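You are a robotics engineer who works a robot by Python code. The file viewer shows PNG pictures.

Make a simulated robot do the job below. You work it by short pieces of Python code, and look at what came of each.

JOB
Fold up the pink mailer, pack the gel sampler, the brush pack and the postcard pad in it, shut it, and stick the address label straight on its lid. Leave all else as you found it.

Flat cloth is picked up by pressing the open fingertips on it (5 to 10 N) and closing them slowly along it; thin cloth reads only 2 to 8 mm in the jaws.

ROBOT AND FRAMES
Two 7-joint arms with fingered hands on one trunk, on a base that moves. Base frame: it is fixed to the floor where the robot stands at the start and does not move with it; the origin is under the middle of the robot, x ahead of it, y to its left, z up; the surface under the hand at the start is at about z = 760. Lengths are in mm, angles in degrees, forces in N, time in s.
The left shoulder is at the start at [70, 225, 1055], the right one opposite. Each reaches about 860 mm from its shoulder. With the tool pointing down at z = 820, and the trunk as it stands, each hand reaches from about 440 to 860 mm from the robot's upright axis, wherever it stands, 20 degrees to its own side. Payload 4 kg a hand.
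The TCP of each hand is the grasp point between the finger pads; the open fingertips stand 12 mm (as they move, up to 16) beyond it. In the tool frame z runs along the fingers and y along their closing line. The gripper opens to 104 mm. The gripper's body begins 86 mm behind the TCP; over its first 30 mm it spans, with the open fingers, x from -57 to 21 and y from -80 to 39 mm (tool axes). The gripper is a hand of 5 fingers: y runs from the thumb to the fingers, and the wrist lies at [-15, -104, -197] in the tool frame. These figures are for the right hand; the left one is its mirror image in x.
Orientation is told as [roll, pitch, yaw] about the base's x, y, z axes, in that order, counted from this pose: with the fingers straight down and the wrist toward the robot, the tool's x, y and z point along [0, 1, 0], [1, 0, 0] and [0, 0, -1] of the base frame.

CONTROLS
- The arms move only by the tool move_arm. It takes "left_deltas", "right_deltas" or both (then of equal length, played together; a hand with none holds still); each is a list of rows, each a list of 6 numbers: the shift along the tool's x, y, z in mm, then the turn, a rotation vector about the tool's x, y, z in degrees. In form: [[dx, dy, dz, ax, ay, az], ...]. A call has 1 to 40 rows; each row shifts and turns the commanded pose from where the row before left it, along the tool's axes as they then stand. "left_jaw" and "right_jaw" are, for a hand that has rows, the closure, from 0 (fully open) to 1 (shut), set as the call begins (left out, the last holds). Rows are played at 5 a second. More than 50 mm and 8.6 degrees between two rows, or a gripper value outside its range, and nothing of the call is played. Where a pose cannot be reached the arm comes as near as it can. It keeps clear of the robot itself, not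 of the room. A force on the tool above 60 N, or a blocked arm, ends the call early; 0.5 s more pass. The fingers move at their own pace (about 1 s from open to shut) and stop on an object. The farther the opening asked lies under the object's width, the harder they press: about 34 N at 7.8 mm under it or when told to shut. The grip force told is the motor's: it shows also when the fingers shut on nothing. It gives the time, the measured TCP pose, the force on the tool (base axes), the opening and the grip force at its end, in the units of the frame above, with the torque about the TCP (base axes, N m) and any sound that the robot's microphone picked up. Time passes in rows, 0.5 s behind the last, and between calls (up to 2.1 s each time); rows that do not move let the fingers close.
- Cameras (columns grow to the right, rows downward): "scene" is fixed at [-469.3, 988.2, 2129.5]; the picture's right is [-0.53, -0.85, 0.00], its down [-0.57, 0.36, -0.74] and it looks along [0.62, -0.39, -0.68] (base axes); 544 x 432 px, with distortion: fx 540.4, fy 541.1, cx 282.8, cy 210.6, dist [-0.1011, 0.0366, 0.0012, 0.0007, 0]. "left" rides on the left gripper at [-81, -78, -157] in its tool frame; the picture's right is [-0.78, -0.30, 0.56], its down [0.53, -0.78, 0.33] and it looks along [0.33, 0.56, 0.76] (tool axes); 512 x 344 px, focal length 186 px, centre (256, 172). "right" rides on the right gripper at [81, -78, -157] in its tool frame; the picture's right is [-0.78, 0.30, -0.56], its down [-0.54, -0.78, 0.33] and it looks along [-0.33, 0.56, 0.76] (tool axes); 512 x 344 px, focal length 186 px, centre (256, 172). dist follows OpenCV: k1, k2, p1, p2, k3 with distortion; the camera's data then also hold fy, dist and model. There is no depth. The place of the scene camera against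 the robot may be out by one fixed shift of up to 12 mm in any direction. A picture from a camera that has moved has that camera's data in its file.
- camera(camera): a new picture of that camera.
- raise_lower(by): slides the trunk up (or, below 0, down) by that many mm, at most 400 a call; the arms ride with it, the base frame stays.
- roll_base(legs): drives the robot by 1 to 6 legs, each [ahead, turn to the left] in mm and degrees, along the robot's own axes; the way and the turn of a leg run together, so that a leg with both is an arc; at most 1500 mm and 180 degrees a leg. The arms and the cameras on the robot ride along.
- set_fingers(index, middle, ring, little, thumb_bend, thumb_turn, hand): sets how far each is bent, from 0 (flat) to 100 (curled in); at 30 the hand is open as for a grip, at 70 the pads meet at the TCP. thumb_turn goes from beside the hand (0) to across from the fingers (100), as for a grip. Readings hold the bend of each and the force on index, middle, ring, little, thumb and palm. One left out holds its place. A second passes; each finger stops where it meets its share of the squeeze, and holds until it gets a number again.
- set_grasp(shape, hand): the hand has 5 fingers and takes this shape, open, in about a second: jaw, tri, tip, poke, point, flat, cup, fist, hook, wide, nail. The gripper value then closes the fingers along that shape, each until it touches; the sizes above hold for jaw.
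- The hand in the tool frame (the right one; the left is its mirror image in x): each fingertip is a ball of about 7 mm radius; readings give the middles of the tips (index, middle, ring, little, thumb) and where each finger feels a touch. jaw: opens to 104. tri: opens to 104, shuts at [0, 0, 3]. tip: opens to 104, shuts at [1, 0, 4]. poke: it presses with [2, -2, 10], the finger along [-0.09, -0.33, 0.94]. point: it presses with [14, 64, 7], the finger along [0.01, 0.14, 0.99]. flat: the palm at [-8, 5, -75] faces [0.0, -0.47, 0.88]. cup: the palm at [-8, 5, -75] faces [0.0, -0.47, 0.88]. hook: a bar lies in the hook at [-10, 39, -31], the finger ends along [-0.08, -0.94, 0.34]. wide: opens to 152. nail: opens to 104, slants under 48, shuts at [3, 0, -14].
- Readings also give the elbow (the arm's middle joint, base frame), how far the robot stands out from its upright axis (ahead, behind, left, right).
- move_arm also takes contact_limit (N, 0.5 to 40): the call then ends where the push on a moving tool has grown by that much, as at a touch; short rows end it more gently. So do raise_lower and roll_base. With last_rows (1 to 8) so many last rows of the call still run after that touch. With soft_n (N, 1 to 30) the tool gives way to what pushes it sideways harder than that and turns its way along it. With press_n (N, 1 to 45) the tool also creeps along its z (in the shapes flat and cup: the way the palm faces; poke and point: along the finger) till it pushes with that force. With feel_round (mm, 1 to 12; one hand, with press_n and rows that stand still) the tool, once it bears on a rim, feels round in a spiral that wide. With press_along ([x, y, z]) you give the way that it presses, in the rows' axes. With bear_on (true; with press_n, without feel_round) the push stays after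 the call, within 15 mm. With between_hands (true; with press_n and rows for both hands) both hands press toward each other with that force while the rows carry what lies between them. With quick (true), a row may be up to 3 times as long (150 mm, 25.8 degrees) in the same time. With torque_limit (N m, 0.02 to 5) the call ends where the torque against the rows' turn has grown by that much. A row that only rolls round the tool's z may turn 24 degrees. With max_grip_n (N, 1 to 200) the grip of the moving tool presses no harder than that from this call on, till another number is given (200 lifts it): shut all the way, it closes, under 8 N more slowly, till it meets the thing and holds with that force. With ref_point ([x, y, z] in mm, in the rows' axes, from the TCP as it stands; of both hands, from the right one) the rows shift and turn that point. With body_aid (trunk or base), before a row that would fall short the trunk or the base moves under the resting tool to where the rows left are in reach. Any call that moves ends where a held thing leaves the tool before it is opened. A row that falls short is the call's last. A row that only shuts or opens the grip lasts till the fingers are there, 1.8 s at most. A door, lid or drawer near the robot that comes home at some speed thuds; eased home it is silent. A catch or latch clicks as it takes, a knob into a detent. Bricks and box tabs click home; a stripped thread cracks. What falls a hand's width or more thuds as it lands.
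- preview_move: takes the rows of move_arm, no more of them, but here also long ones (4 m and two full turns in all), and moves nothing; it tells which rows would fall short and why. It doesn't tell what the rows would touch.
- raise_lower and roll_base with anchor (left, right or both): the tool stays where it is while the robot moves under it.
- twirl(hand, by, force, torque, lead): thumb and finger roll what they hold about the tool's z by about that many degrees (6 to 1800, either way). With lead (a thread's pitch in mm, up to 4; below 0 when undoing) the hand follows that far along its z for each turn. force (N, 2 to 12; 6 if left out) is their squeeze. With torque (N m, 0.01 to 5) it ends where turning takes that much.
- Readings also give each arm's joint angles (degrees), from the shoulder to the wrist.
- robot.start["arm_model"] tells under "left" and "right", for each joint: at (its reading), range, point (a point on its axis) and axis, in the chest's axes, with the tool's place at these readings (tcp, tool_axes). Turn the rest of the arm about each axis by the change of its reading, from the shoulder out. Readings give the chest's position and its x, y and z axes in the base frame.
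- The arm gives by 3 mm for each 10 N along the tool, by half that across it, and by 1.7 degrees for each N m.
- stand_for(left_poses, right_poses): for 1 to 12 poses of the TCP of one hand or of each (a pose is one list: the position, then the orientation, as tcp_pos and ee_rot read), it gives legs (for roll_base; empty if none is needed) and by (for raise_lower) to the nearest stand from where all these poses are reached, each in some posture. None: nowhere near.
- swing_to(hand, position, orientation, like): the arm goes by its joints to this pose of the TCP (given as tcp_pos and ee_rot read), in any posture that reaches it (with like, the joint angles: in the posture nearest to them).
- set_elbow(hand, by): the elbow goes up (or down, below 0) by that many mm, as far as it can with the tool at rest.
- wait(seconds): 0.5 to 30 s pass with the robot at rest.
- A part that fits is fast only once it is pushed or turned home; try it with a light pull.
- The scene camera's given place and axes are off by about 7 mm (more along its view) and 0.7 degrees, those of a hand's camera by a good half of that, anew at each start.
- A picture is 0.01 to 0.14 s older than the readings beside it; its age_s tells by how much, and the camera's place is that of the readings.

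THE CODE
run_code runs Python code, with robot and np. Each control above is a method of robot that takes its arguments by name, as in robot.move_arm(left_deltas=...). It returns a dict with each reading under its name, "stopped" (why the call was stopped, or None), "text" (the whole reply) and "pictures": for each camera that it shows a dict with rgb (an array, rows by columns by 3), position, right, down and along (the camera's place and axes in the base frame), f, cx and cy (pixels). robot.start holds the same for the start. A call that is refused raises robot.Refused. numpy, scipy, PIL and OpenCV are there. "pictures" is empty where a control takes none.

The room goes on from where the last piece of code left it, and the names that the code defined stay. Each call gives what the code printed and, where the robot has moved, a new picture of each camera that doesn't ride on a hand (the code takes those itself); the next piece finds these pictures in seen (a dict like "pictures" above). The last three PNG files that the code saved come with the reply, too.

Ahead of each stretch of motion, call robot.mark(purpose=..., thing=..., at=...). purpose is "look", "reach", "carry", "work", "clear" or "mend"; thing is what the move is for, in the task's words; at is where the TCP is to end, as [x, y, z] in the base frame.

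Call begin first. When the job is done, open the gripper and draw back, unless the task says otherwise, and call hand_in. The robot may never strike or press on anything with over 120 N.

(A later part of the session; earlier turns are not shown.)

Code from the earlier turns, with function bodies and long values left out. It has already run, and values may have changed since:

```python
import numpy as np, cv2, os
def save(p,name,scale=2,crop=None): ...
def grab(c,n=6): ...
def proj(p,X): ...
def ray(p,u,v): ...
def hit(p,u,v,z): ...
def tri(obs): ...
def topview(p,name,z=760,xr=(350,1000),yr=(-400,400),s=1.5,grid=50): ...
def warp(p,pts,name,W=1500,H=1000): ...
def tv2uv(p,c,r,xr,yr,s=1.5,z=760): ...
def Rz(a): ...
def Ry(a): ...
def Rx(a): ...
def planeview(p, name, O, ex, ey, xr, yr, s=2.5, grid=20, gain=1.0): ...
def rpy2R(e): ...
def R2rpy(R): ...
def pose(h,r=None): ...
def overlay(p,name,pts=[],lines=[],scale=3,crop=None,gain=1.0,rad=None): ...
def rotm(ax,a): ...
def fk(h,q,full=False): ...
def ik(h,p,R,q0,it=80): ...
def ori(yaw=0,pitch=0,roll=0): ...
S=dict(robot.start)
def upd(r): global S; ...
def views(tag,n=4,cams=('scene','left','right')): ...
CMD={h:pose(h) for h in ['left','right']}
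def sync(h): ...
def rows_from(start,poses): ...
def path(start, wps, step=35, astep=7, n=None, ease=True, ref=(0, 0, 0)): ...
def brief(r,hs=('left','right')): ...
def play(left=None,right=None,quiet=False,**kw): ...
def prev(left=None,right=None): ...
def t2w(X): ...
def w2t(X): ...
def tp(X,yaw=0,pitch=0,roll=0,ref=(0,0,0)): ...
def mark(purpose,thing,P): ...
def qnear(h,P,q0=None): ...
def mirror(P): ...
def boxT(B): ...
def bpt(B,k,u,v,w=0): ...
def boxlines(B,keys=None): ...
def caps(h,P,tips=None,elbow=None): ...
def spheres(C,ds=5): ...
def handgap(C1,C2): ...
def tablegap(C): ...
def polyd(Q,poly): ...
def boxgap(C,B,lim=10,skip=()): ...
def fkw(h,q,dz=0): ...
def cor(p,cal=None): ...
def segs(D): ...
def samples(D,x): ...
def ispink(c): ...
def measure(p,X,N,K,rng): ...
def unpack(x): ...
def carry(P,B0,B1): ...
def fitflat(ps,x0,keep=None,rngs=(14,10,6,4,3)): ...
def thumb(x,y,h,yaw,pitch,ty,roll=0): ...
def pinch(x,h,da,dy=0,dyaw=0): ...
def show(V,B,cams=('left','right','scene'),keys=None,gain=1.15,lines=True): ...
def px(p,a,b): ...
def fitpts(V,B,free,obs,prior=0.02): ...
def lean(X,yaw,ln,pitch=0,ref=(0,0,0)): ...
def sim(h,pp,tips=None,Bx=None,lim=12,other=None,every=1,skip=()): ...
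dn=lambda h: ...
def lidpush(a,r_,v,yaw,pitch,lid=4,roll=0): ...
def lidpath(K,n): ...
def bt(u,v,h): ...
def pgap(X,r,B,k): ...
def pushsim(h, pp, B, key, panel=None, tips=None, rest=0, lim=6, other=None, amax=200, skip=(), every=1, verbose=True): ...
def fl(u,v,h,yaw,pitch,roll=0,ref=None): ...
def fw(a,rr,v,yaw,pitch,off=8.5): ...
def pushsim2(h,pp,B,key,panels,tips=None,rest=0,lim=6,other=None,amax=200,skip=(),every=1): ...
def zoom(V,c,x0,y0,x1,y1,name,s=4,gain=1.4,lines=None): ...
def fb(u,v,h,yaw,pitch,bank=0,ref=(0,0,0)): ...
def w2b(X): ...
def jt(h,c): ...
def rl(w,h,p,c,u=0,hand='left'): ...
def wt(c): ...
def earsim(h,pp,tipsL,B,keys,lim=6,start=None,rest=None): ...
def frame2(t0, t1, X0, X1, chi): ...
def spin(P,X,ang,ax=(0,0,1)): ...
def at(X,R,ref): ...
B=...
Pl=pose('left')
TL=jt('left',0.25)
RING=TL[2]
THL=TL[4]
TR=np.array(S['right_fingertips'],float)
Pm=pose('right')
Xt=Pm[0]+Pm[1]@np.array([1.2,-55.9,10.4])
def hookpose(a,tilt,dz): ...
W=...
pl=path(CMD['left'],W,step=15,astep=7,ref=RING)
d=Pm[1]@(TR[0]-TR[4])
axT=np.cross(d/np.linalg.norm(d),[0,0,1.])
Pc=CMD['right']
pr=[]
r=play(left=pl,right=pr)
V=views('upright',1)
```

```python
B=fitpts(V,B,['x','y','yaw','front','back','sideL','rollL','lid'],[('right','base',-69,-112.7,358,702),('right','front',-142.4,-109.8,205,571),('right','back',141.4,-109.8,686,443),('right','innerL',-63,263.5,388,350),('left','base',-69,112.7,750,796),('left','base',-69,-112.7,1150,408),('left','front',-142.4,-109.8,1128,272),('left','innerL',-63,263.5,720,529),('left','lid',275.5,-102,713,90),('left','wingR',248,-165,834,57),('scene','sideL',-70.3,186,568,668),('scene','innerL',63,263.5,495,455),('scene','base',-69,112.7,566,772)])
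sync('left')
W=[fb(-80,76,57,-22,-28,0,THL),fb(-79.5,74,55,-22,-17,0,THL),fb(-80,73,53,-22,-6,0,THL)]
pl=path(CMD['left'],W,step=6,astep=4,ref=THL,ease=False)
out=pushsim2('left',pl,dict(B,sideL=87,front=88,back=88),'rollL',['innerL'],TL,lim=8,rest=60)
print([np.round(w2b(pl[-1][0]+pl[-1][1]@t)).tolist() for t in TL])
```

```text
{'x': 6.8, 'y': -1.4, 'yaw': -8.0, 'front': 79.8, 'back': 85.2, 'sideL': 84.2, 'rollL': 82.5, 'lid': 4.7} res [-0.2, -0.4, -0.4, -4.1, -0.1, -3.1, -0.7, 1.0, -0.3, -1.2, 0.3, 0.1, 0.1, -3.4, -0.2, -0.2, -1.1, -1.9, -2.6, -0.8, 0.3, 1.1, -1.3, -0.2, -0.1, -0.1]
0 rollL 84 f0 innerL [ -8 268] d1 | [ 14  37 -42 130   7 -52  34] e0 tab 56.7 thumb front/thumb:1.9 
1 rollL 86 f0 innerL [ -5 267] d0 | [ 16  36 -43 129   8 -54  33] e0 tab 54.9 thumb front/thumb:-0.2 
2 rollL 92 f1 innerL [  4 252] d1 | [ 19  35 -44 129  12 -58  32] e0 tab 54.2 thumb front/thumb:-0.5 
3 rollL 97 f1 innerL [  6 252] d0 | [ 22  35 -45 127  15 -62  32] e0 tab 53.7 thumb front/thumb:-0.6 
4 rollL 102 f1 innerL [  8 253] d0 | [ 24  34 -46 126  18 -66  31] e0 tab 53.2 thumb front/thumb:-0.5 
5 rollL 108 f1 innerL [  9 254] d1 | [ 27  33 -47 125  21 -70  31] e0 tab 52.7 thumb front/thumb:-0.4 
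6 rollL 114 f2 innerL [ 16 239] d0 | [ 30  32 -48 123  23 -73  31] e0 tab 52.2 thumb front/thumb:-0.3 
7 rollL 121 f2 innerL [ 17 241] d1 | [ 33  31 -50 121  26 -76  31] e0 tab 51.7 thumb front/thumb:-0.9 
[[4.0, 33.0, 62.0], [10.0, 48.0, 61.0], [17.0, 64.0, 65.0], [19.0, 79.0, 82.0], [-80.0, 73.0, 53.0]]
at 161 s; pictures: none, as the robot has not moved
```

```python
mark('work','pink mailer: roll left inner wall in',pl[-1])
r=play(left=pl,contact_limit=8)
P=pose('left');print([np.round(w2b(P[0]+P[1]@np.array(t)),1).tolist() for t in r['left_fingertips']])
V=views('roll120',1);B.update(front=88,sideL=85,rollL=122);show(V,B,cams=('right','scene','left'))
```

```text
t 163.4 stopped None
  left tcp [616.5 -16.9 820. ] T [-20.3  57.7  59.7] err [ 1.6 -1.1 -0.5] 0.4 F [-0.1  0.1  2.5] w 65.4 ff [0.0, 0.1, 2.0, 0.1, 1.3, 0.0] q [31, 30, -48, 121, 25, -77, 30]
  right tcp [ 739.2 -178.8  786.5] T [  49.  -133.2   26.2] err [2.9 0.3 9. ] 1.2 F [ 4.   0.8 15.8] w 98.9 ff [0.4, 0.1, 0.0, 0.0, 15.1, 0.0] q [36, 20, -15, 50, 102, -89, -45]
   left_touch [None, None, [30.0, 36.1, 8.0], None, [1.7, -34.9, 4.5]]
   right_touch [None, None, None, None, [2.5, -57.7, 9.4]]
   left joints allow a turn about the tool's z of [220.0, -70.0]
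[[-1.9, 34.4, 59.7], [6.7, 50.3, 60.2], [7.7, 66.0, 63.1], [12.6, 81.7, 74.9], [-73.3, 70.8, 51.8]]
at 163 s; pictures: scene, a.png, b.png, c.png
```

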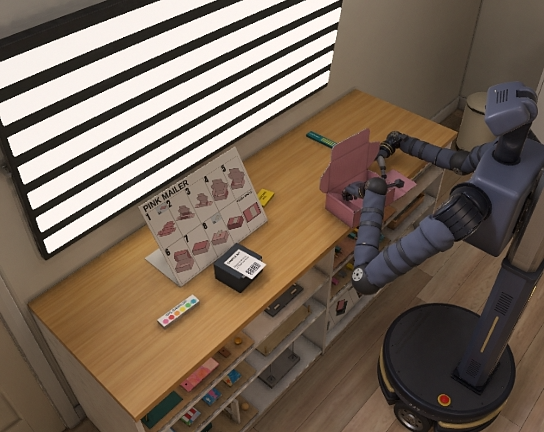

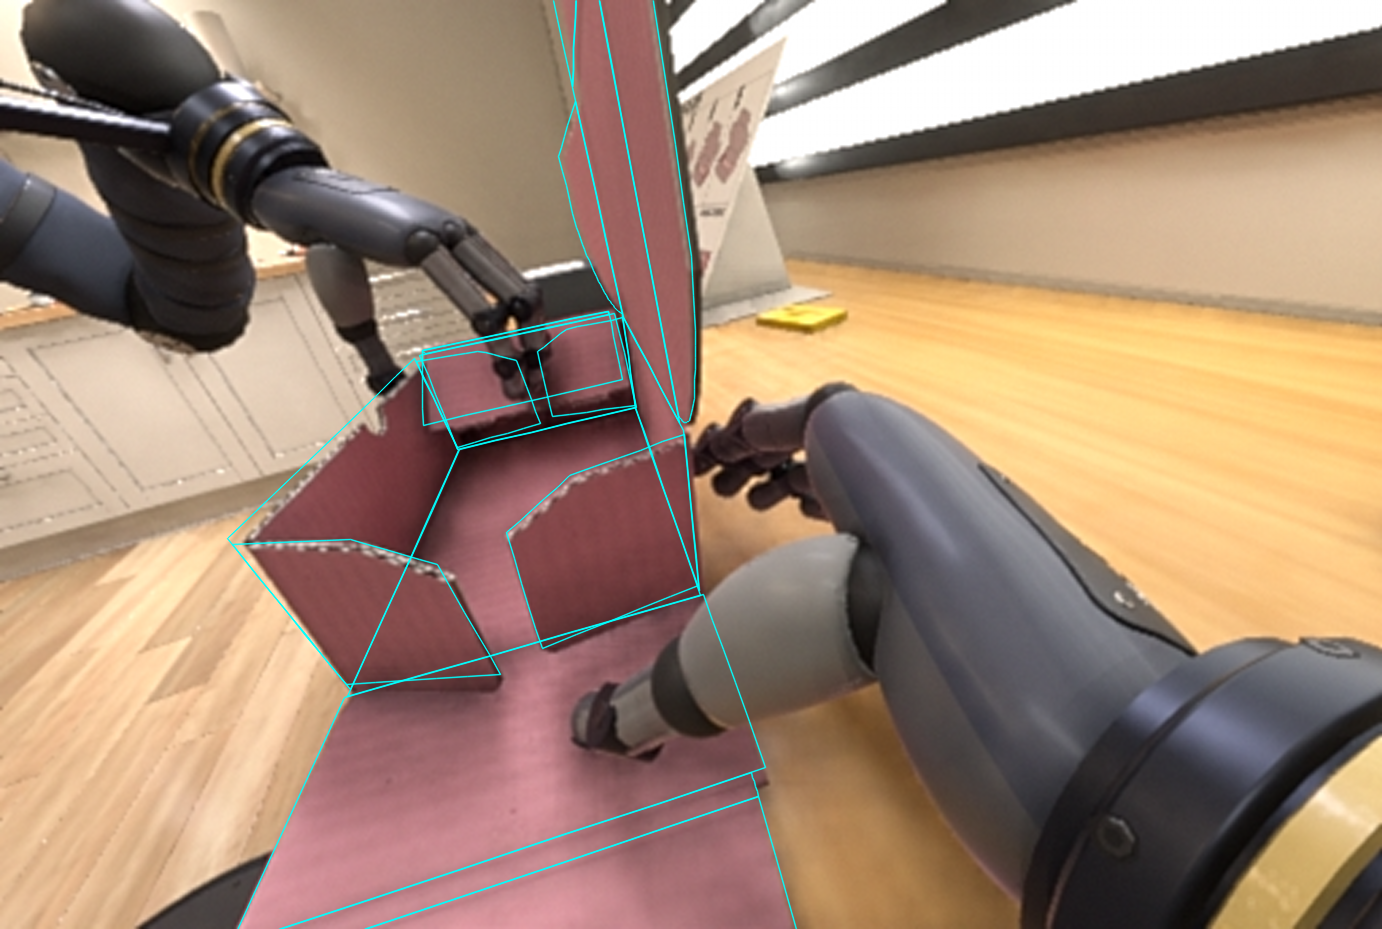

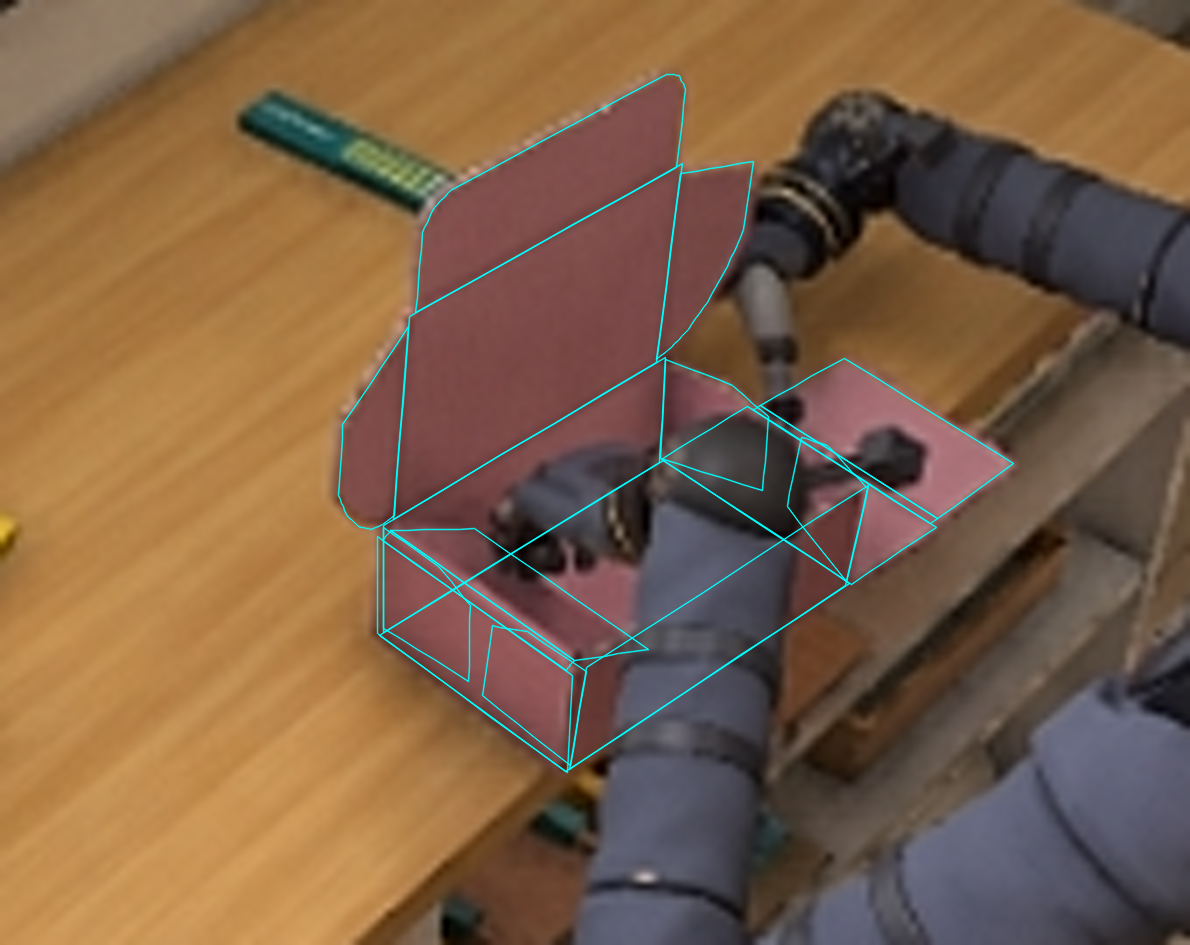

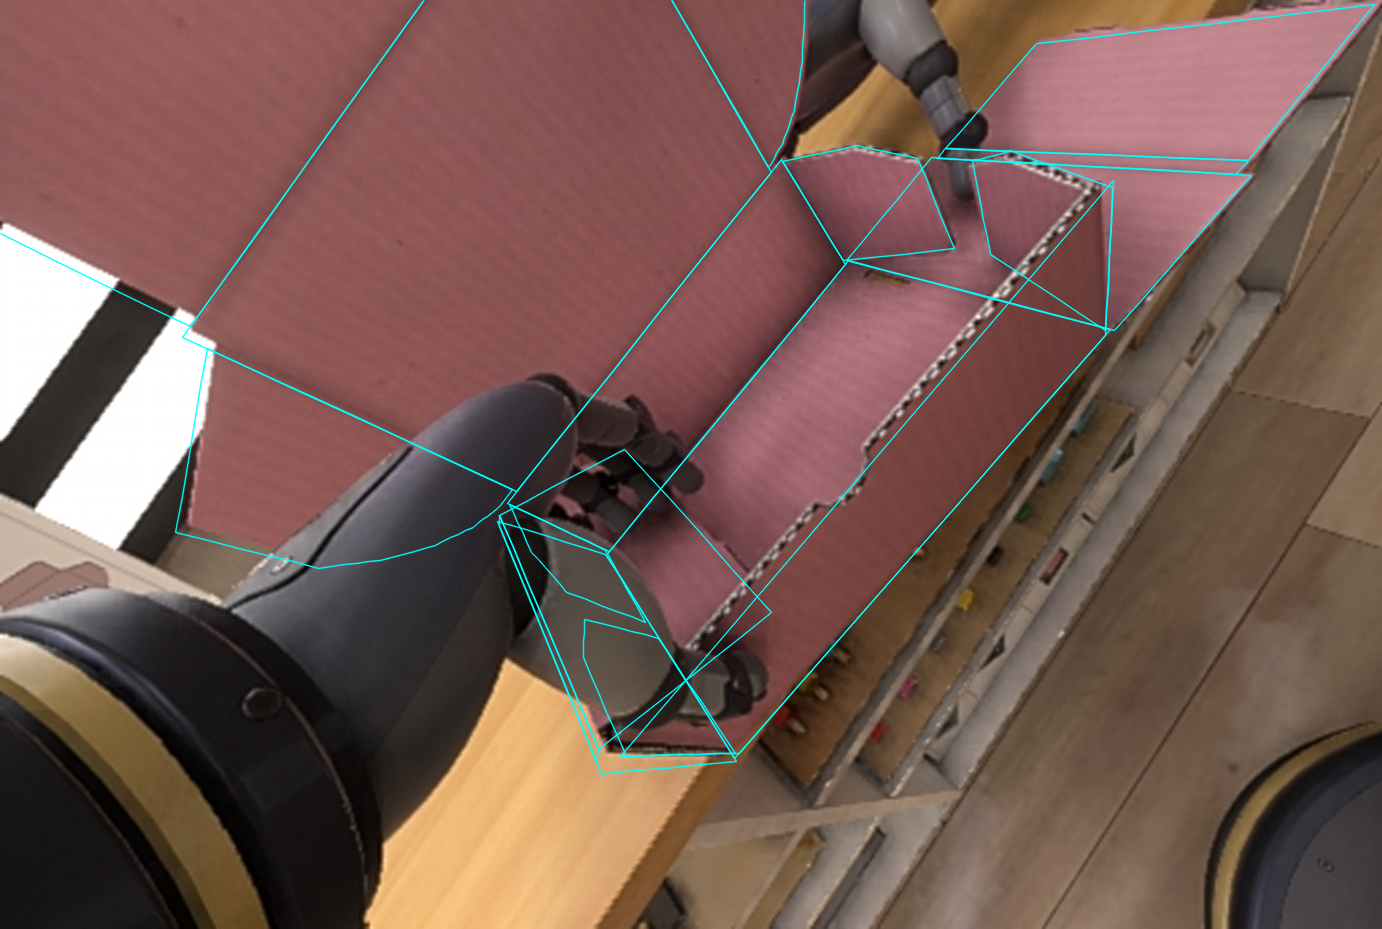

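```python
B=fitpts(V,B,['x','y','yaw','front','back','sideL','rollL'],[('right','base',-69,-112.7,350,696),('right','front',-142.4,-109.8,247,542),('right','back',141.4,-109.8,686,438),('right','innerL',-63,263.5,428,428),('right','innerL',63,263.5,625,391),('left','base',-69,112.7,735,756),('left','base',-69,-112.7,1108,330),('left','base',69,-112.7,846,261),('left','front',-142.4,-109.8,1092,187),('left','sideL',-70.3,186,607,750),('scene','sideL',-70.3,186,575,672),('scene','base',-69,112.7,566,772)])
T0=jt('left',0);T6=jt('left',0.62)
W=[fb(9,66,62,-30,-6,0,T0[2]),fb(9,68,60,-68,-8,0,T0[2])]
p1=path(CMD['left'],W,step=16,astep=7,ref=T0[2])
Bs=dict(B,front=86,sideL=85)
pushsim2('left',p1,Bs,'rollL',['innerL'],T0,lim=14,rest=60)
p2=path(p1[-1],[fb(7,73,48,-82,-7,0,T6[2]),fb(6,75,41,-89,-5,0,T6[2])],step=12,astep=6,ease=False)
keep=CMD['left'];CMD['left']=p1[-1];pushsim2('left',p2,dict(Bs,rollL=128),'rollL',['innerL'],T6,lim=14,rest=60);CMD['left']=keep
print([np.round(w2b(p2[-1][0]+p2[-1][1]@t)).tolist() for t in T6])
r=prev(left=p1+p2)
```

```text
{'x': 8.1, 'y': -1.5, 'yaw': -8.4, 'front': 91.6, 'back': 85.0, 'sideL': 89.9, 'rollL': 121.4} res [-0.2, -0.7, -0.6, -3.4, -0.2, -2.9, -0.2, 2.0, 0.8, -1.3, -1.7, -0.6, -0.0, -0.1, 0.7, -0.6, -0.2, -2.4, 0.8, 1.6, 0.2, -0.7, -0.6, -0.4]
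0 rollL 119 f2 innerL [ 22 246] d0 | [ 31  32 -48 122  27 -76  29] e0 tab 54 f1 front/thumb:11.6 
1 rollL 123 f2 innerL [ 12 243] d0 | [ 31  35 -48 124  31 -73  26] e0 tab 51.7 f1  
2 rollL 125 f2 innerL [  9 242] d0 | [ 32  39 -49 123  37 -68  21] e0 tab 50.5 f1  
3 rollL 126 f2 innerL [  9 241] d1 | [ 34  42 -49 121  44 -64  14] e0 tab 50 f1  
4 rollL 127 f2 innerL [  9 241] d1 | [ 35  44 -50 119  52 -60   5] e0 tab 47.9 thumb  
5 rollL 127 f2 innerL [  9 241] d0 | [ 37  45 -51 116  61 -57  -4] e0 tab 42.7 thumb  
6 rollL 128 f2 innerL [  9 241] d1 | [ 39  46 -52 113  69 -56 -14] e0 tab 38.2 thumb  
7 rollL 128 f2 innerL [  9 241] d1 | [ 41  46 -52 109  77 -57 -24] e0 tab 35.2 thumb  
8 rollL 128 f2 innerL [  9 241] d1 | [ 42  46 -52 106  82 -58 -32] e0 tab 34.4 thumb  
9 rollL 128 f1 innerL [ -7 248] d0 | [ 43  45 -52 104  85 -59 -36] e0 tab 34.1 thumb  
0 rollL 149 f2 innerL [  3 229] d0 | [ 44  41 -51 100  86 -64 -42] e0 tab 36.1 thumb earFL/thumb:9.5 earBL/f3:12.7 sideL/thumb:2.9 spineL/thumb:7.1 
1 rollL 144 f1 innerL [-10 242] d0 | [ 46  39 -52  96  89 -67 -49] e0 tab 33.4 thumb earFL/thumb:5.1 sideL/thumb:-1.2 sideL/thenar:12.2 spineL/thumb:3.4 spineL/thenar:11.5 
2 rollL 145 f1 innerL [-10 246] d0 | [ 48  37 -54  92  92 -70 -54] e0 tab 30.3 thumb earFL/thumb:5 sideL/thumb:-1 sideL/thenar:9.3 spineL/thumb:3.5 spineL/thenar:8.7 
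3 rollL 152 f1 innerL [-10 247] d0 | [ 50  36 -55  89  93 -74 -60] e0 tab 26.4 thumb earFL/thumb:10.6 sideL/thumb:4.9 sideL/thenar:8.5 spineL/thenar:8.1 spineL/thumb:9 
[[-27.0, 75.0, 37.0], [-10.0, 75.0, 37.0], [6.0, 75.0, 41.0], [21.0, 76.0, 56.0], [-22.0, 130.0, 34.0]]
preview 14 rows: every row is in reach
left fingertips at the last pose, as now bent (base frame): [[625.0, -6.0, 798.0], [643.0, -5.0, 798.0], [658.0, 2.0, 802.0], [673.0, 5.0, 814.0], [618.0, 73.0, 792.0]]
at 163 s; pictures: scene
```

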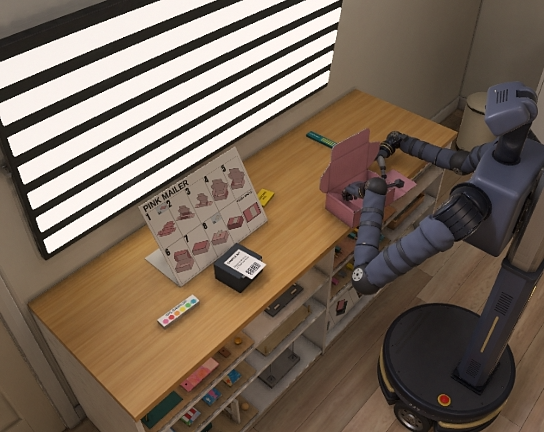

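```python
T1=jt('left',0.1)
W=[fb(5,66,62,-30,-6,0,T1[2]),fb(2,68,60,-55,-7,0,T1[2]),fb(5,69,57,-80,-8,0,T1[2])]
p1=path(CMD['left'],W,step=16,astep=7.3,ref=T1[2])
pushsim2('left',p1,Bs,'rollL',['innerL'],T1,lim=14,rest=60)
mark('work','pink mailer: roll left inner wall in',p1[-1])
r=play(left=p1,left_jaw=0.1)
P=pose('left');print([np.round(w2b(P[0]+P[1]@np.array(t)),1).tolist() for t in r['left_fingertips']])
V=views('roll130',1);B.update(front=86,sideL=85,rollL=135);show(V,B,cams=('right','scene','left'))
```

```text
0 rollL 120 f2 innerL [ 17 245] d0 | [ 31  32 -48 122  28 -76  29] e0 tab 53.4 f1 front/thumb:8.9 
1 rollL 124 f2 innerL [  7 242] d1 | [ 31  35 -49 124  32 -72  25] e0 tab 51.3 f1  
2 rollL 125 f2 innerL [  4 242] d0 | [ 32  39 -49 123  39 -67  19] e0 tab 50.3 f1  
3 rollL 126 f2 innerL [  3 241] d0 | [ 34  42 -50 121  47 -63  11] e0 tab 49.7 f1 front/thumb:13.6 
4 rollL 127 f2 innerL [  2 241] d0 | [ 36  44 -51 118  56 -59   2] e0 tab 46.7 thumb front/thumb:13.7 sideL/thumb:13.6 
5 rollL 128 f2 innerL [  2 241] d1 | [ 38  46 -52 115  65 -57  -9] e0 tab 41.9 thumb sideL/thumb:12.5 
6 rollL 128 f2 innerL [  2 241] d0 | [ 40  46 -52 111  73 -57 -20] e0 tab 37.7 thumb  
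7 rollL 129 f2 innerL [  3 241] d0 | [ 42  46 -53 107  81 -59 -31] e0 tab 35.4 thumb  
8 rollL 131 f1 innerL [-13 247] d1 | [ 44  44 -53 102  88 -62 -42] e0 tab 34.1 thumb  
9 rollL 132 f1 innerL [-12 246] d0 | [ 45  43 -53  98  92 -65 -49] e0 tab 33 thumb  
10 rollL 133 f1 innerL [-12 245] d0 | [ 46  42 -53  96  94 -67 -53] e0 tab 32.5 thumb  
t 166.2 stopped None
  left tcp [613.4  47.  809.3] T [ -4.4 119.7  49. ] err [ 1.8  0.2 -0.4] 0.6 F [-0.8 -2.5  1.3] w 94.5 ff [0.1, 1.3, 0.9, 0.1, 0.0, 0.1] q [43, 40, -47, 95, 92, -70, -54]
  right tcp [ 739.8 -177.6  785.7] T [  49.9 -132.3   25.4] err [3.8 1.3 8.2] 1.0 F [ 4.4  2.1 15.5] w 99.0 ff [0.2, 0.1, 0.0, 0.0, 15.4, 0.0] q [36, 20, -15, 50, 102, -89, -46]
   left_touch [None, [11.9, 50.3, 7.8], [28.4, 49.1, 4.8], None, None]
   right_touch [None, None, None, None, [4.5, -56.1, 7.6]]
   left joints allow a turn about the tool's z of [140.0, -130.0]
[[-27.4, 63.4, 53.1], [-10.8, 66.5, 53.4], [5.6, 70.6, 55.4], [20.7, 76.1, 74.0], [-39.0, 171.0, 38.1]]
at 166 s; pictures: scene, a.png, b.png, c.png
```

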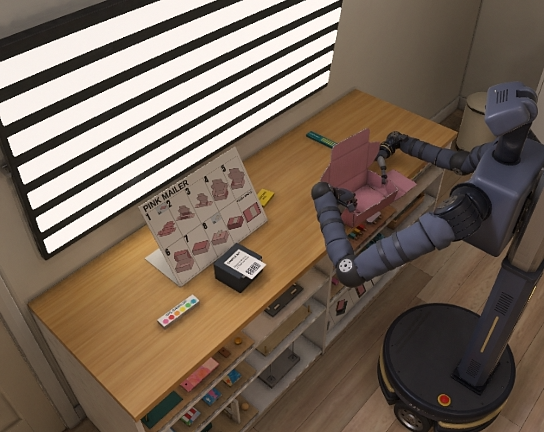

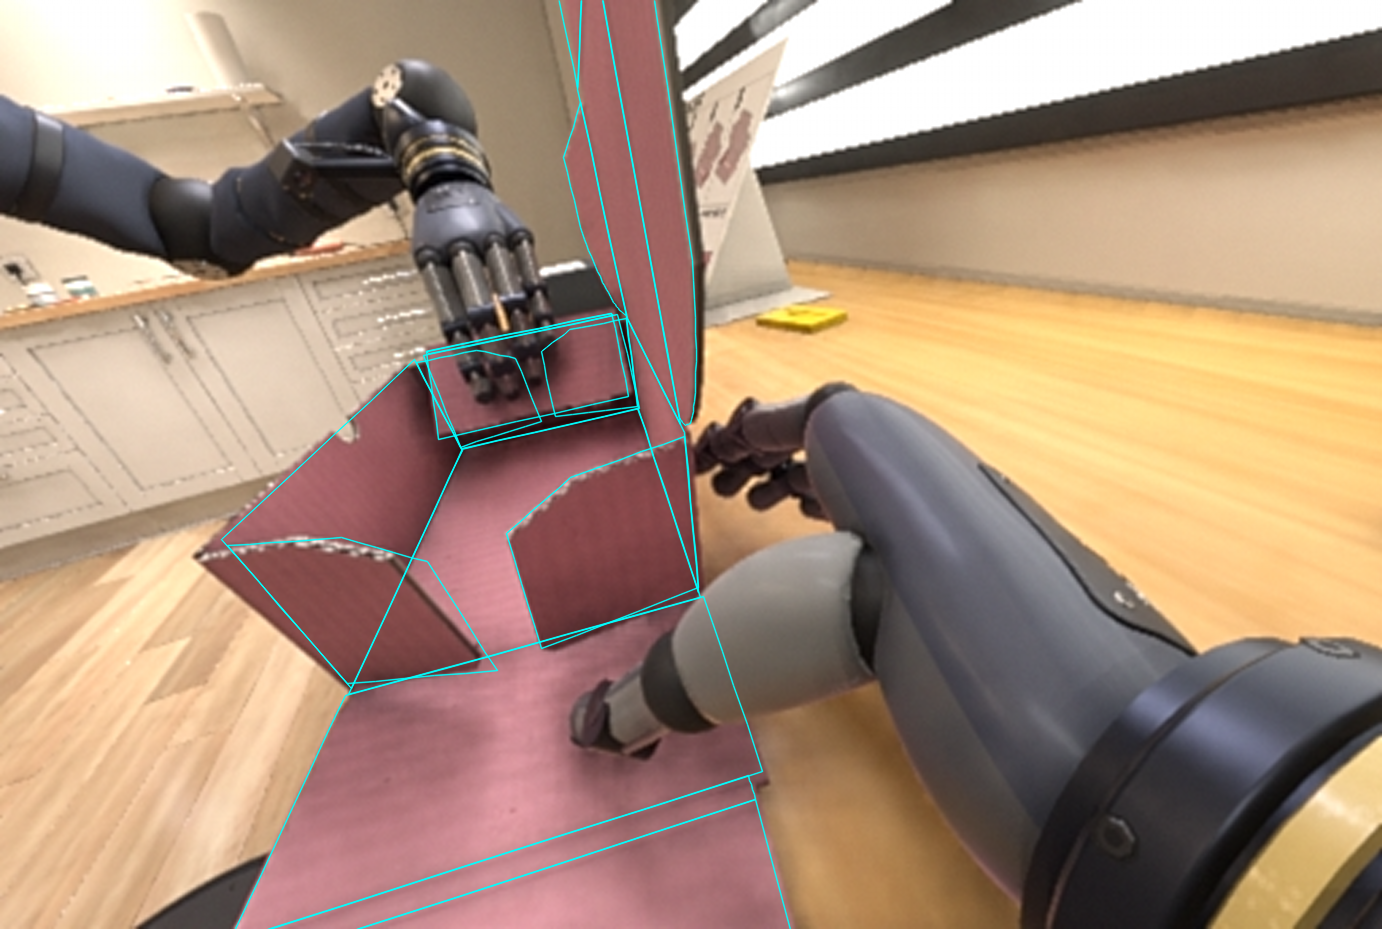

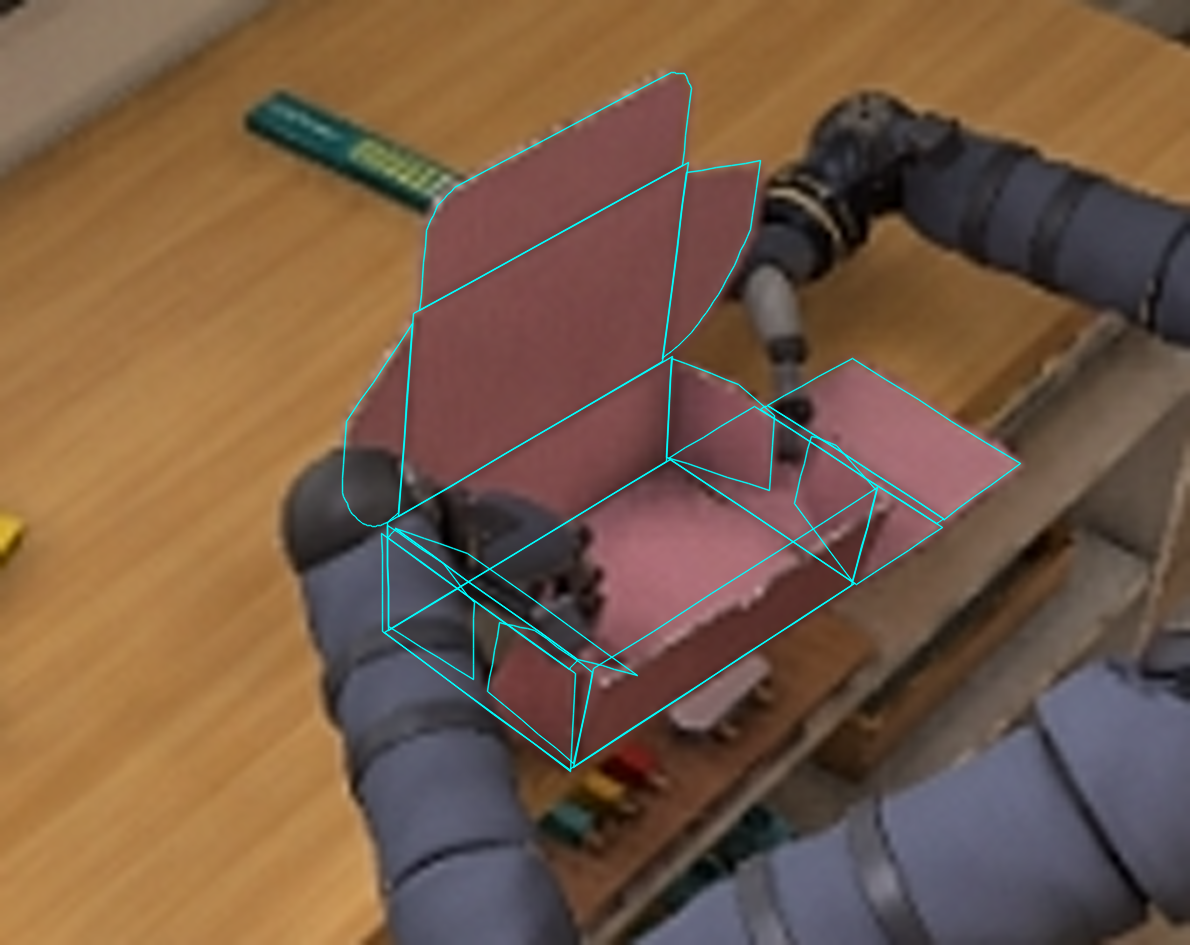

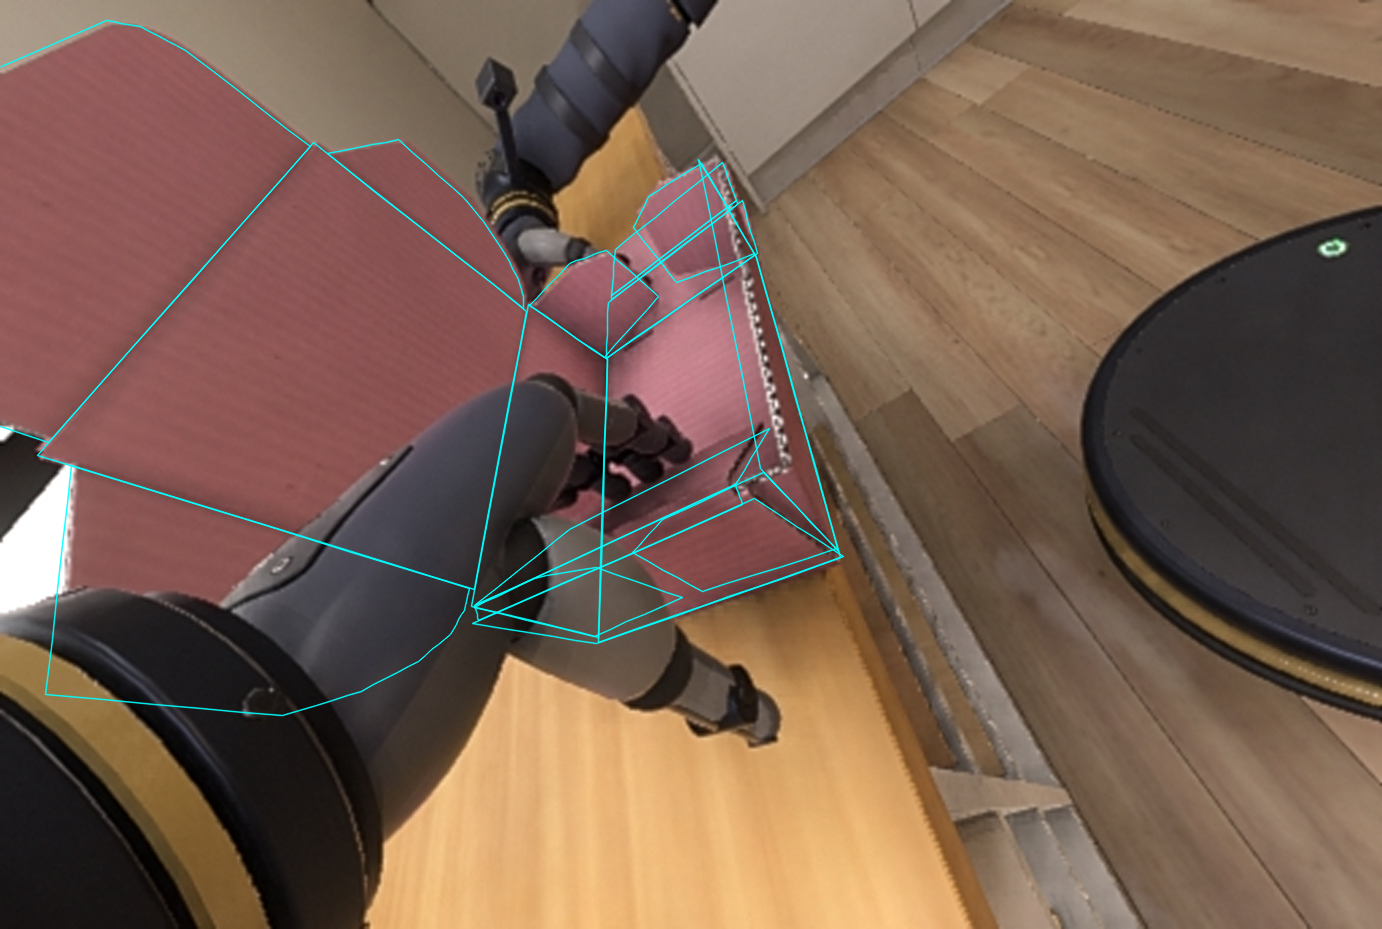

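```python
P2=fb(-16,112.7-7,37,-89,-6,0)
p2=path(CMD['left'],[P2],n=4,ease=False)
sim('left',p2,jt('left',0.6),dict(B,rollL=155),lim=8)
mark('work','pink mailer: press left inner wall home',P2)
r=play(left=p2,left_jaw=0.6,max_grip_n=12)
P=pose('left');print([np.round(w2b(P[0]+P[1]@np.array(t)),1).tolist() for t in r['left_fingertips']])
V=views('roll155',1);B.update(front=80,sideL=86,rollL=156);show(V,B,cams=('right','left'))
```

```text
0 [ -3 116  46] [ 44  39 -49  94  92 -72 -55] e0 tab 32.7 thumb innerL/f1:-3.4 innerL/f2:-2.9 innerL/f0:-1.3 innerL/f3:1.1 
1 [  1 112  43] [ 46  37 -50  91  92 -73 -57] e0 tab 29.9 thumb innerL/f1:-2 innerL/f2:-0.9 innerL/f0:-0.5 innerL/f3:3.7 
2 [  4 109  40] [ 47  36 -52  89  93 -74 -60] e0 tab 27 thumb innerL/f1:-0.7 innerL/f0:0.3 innerL/f2:1 innerL/f3:6.2 
3 [  8 105  37] [ 49  35 -53  87  94 -75 -62] e0 tab 24.2 thumb innerL/f1:0.6 innerL/f0:1.1 innerL/f2:2.9 
t 167.4 stopped None
  left tcp [631.4  37.3 796.5] T [  9.9 105.1  36.2] err [ 2.2 -0.3 -0.8] 0.6 F [-1.  -1.4  3.1] w 69.0 ff [3.0, 0.0, 0.0, 0.0, 0.0, 0.0] q [47, 33, -50, 86, 92, -77, -63]
  right tcp [ 739.8 -177.5  785.8] T [  49.9 -132.2   25.5] err [3.9 1.4 8.3] 1.0 F [ 3.4  3.2 14.6] w 98.9 ff [0.2, 0.0, 0.0, 0.0, 14.7, 0.0] q [36, 20, -15, 50, 102, -89, -46]
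   left_touch [[-7.0, 43.2, 7.3], None, None, None, None]
   right_touch [None, None, None, None, [3.2, -57.4, 7.7]]
   left joints allow a turn about the tool's z of [130.0, -140.0]
[[-21.0, 59.2, 36.7], [-2.0, 56.0, 39.1], [14.3, 54.2, 41.8], [29.6, 62.4, 54.7], [-13.8, 136.2, 29.6]]
at 169 s; pictures: scene, a.png, b.png
```

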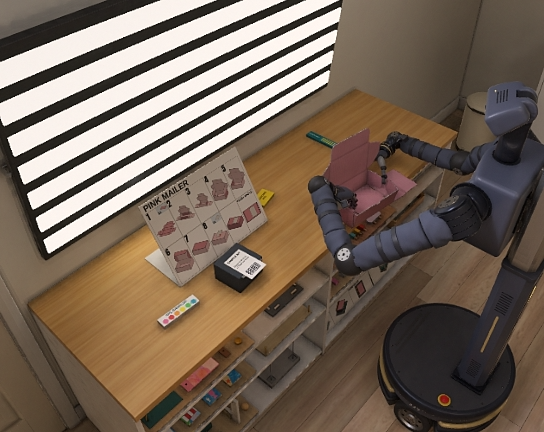

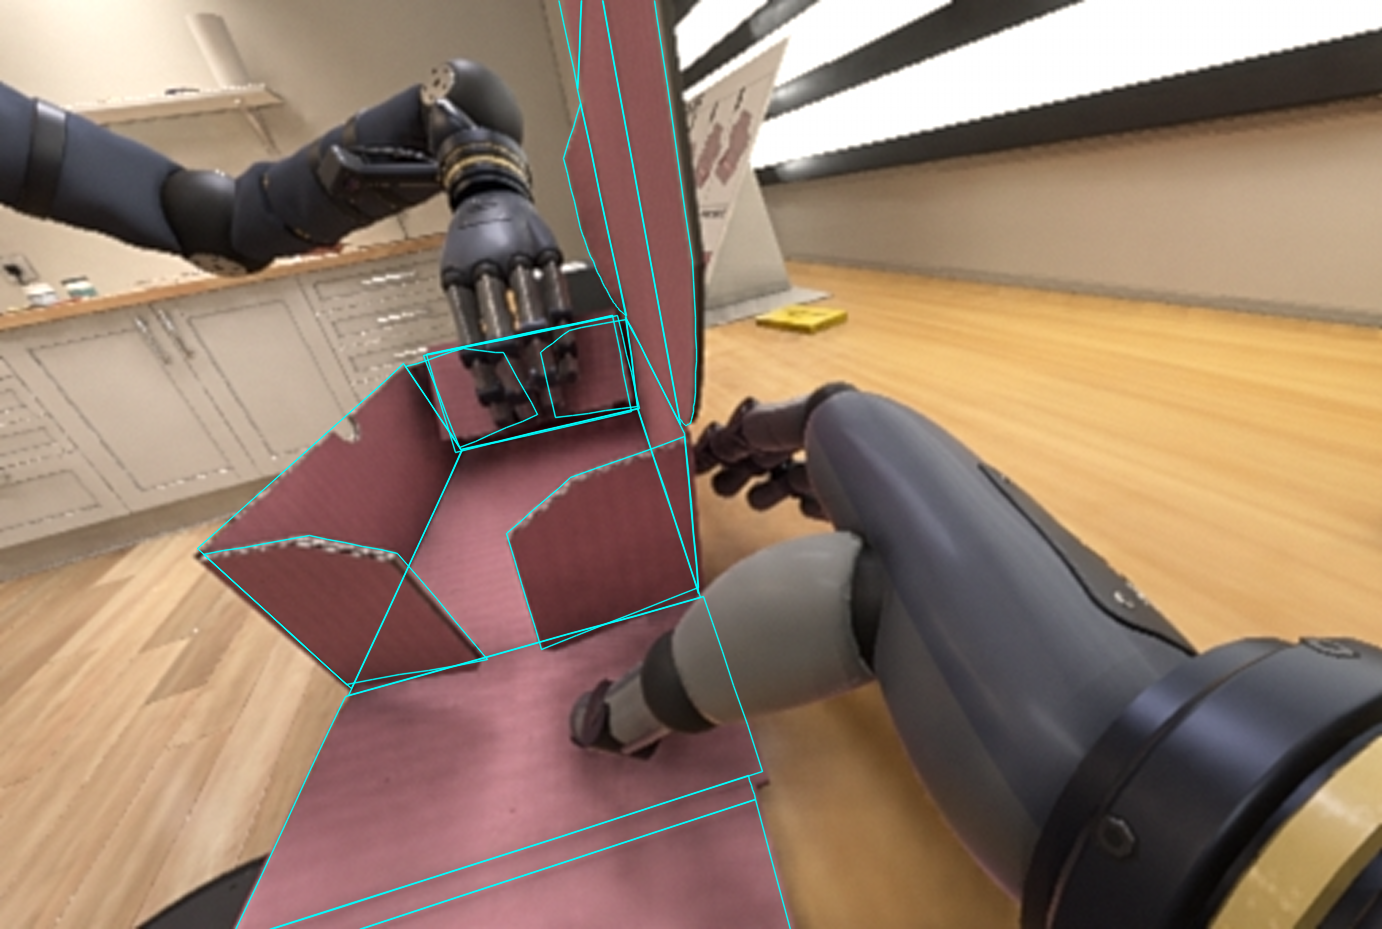

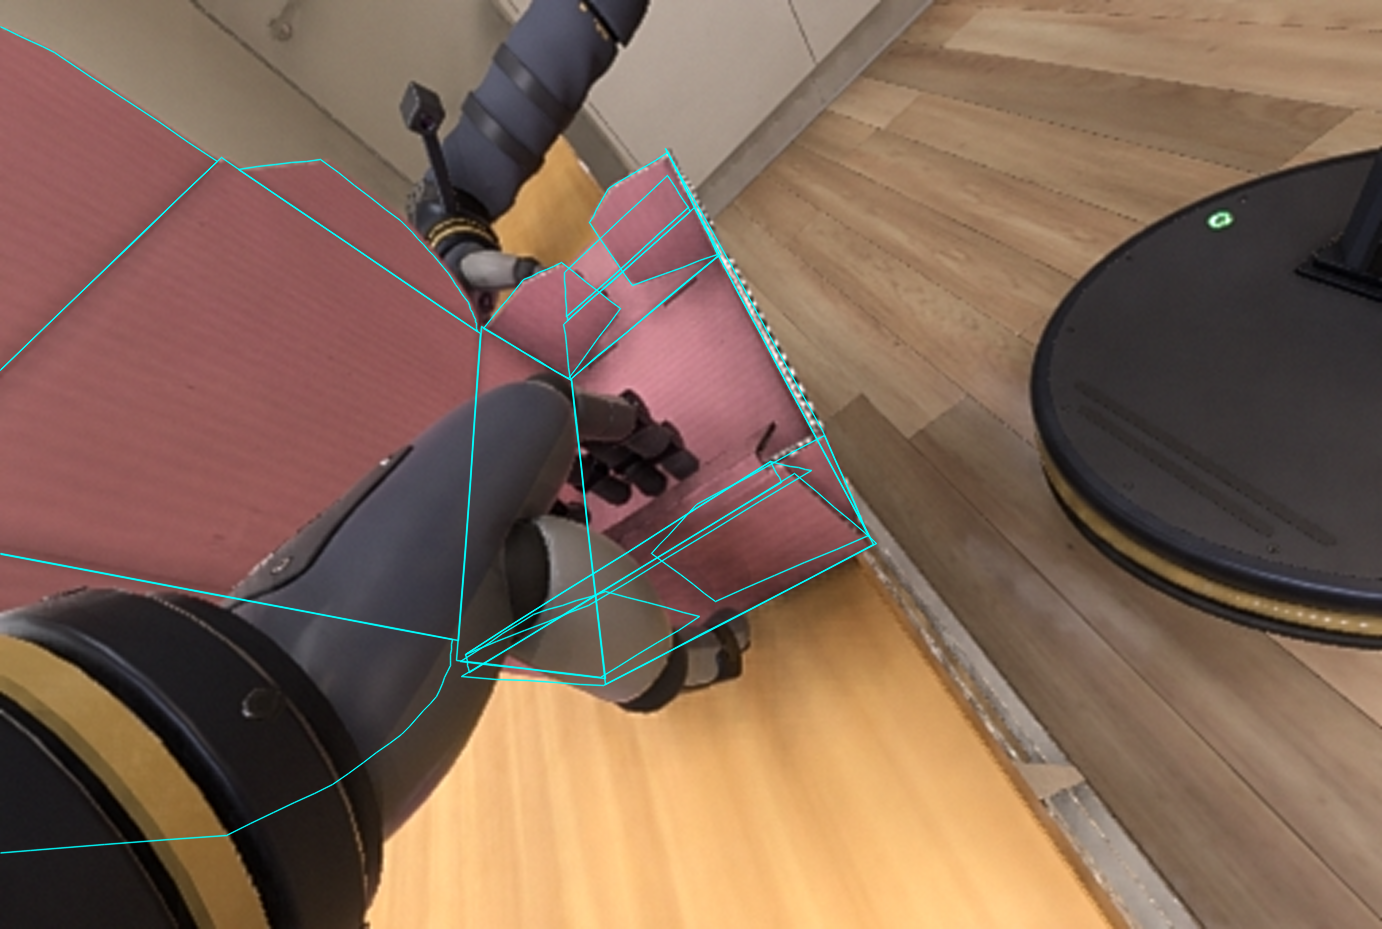

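```python
P3=fb(-16,112.7-4.5,35,-89,-4,0)
r=play(left=[P3,P3,P3,P3,P3,P3,P3],left_jaw=1,max_grip_n=15)
P=pose('left');print([np.round(w2b(P[0]+P[1]@np.array(t)),1).tolist() for t in r['left_fingertips']], r['left_grasp_force'])
V=views('pinchL',1);B.update(sideL=90,rollL=180);show(V,B,cams=('right','left','scene'))
```

```text
t 172.6 stopped None
  left tcp [631.4  37.5 796.3] T [ 10.  105.3  36. ] err [ 1.9 -2.6  1. ] 0.8 F [-0.4 -4.3  4.1] w 62.1 ff [5.4, 0.9, 0.8, 0.0, 0.0, 0.1] q [48, 33, -51, 86, 91, -77, -62]
  right tcp [ 739.7 -177.7  785.8] T [  49.8 -132.3   25.5] err [3.7 1.2 8.3] 0.9 F [ 3.   2.9 14.6] w 98.9 ff [0.2, 0.1, 0.1, 0.0, 14.7, 0.0] q [36, 20, -15, 50, 102, -89, -46]
   left_mean force [0.35, -5.35, 5.27]
   left_touch [[-7.3, 41.5, 6.6], [10.8, 43.6, 7.4], [27.1, 39.3, 4.4], None, None]
   right_mean force [2.63, 3.24, 14.71]
   right_touch [None, None, None, None, [4.1, -57.5, 8.1]]
   left joints allow a turn about the tool's z of [130.0, -140.0]
[[-20.2, 60.6, 35.8], [-2.5, 58.6, 37.1], [13.4, 61.7, 39.7], [28.8, 67.3, 52.2], [-15.7, 131.8, 31.9]] 4.6
at 174 s; pictures: scene, a.png, b.png, c.png
```

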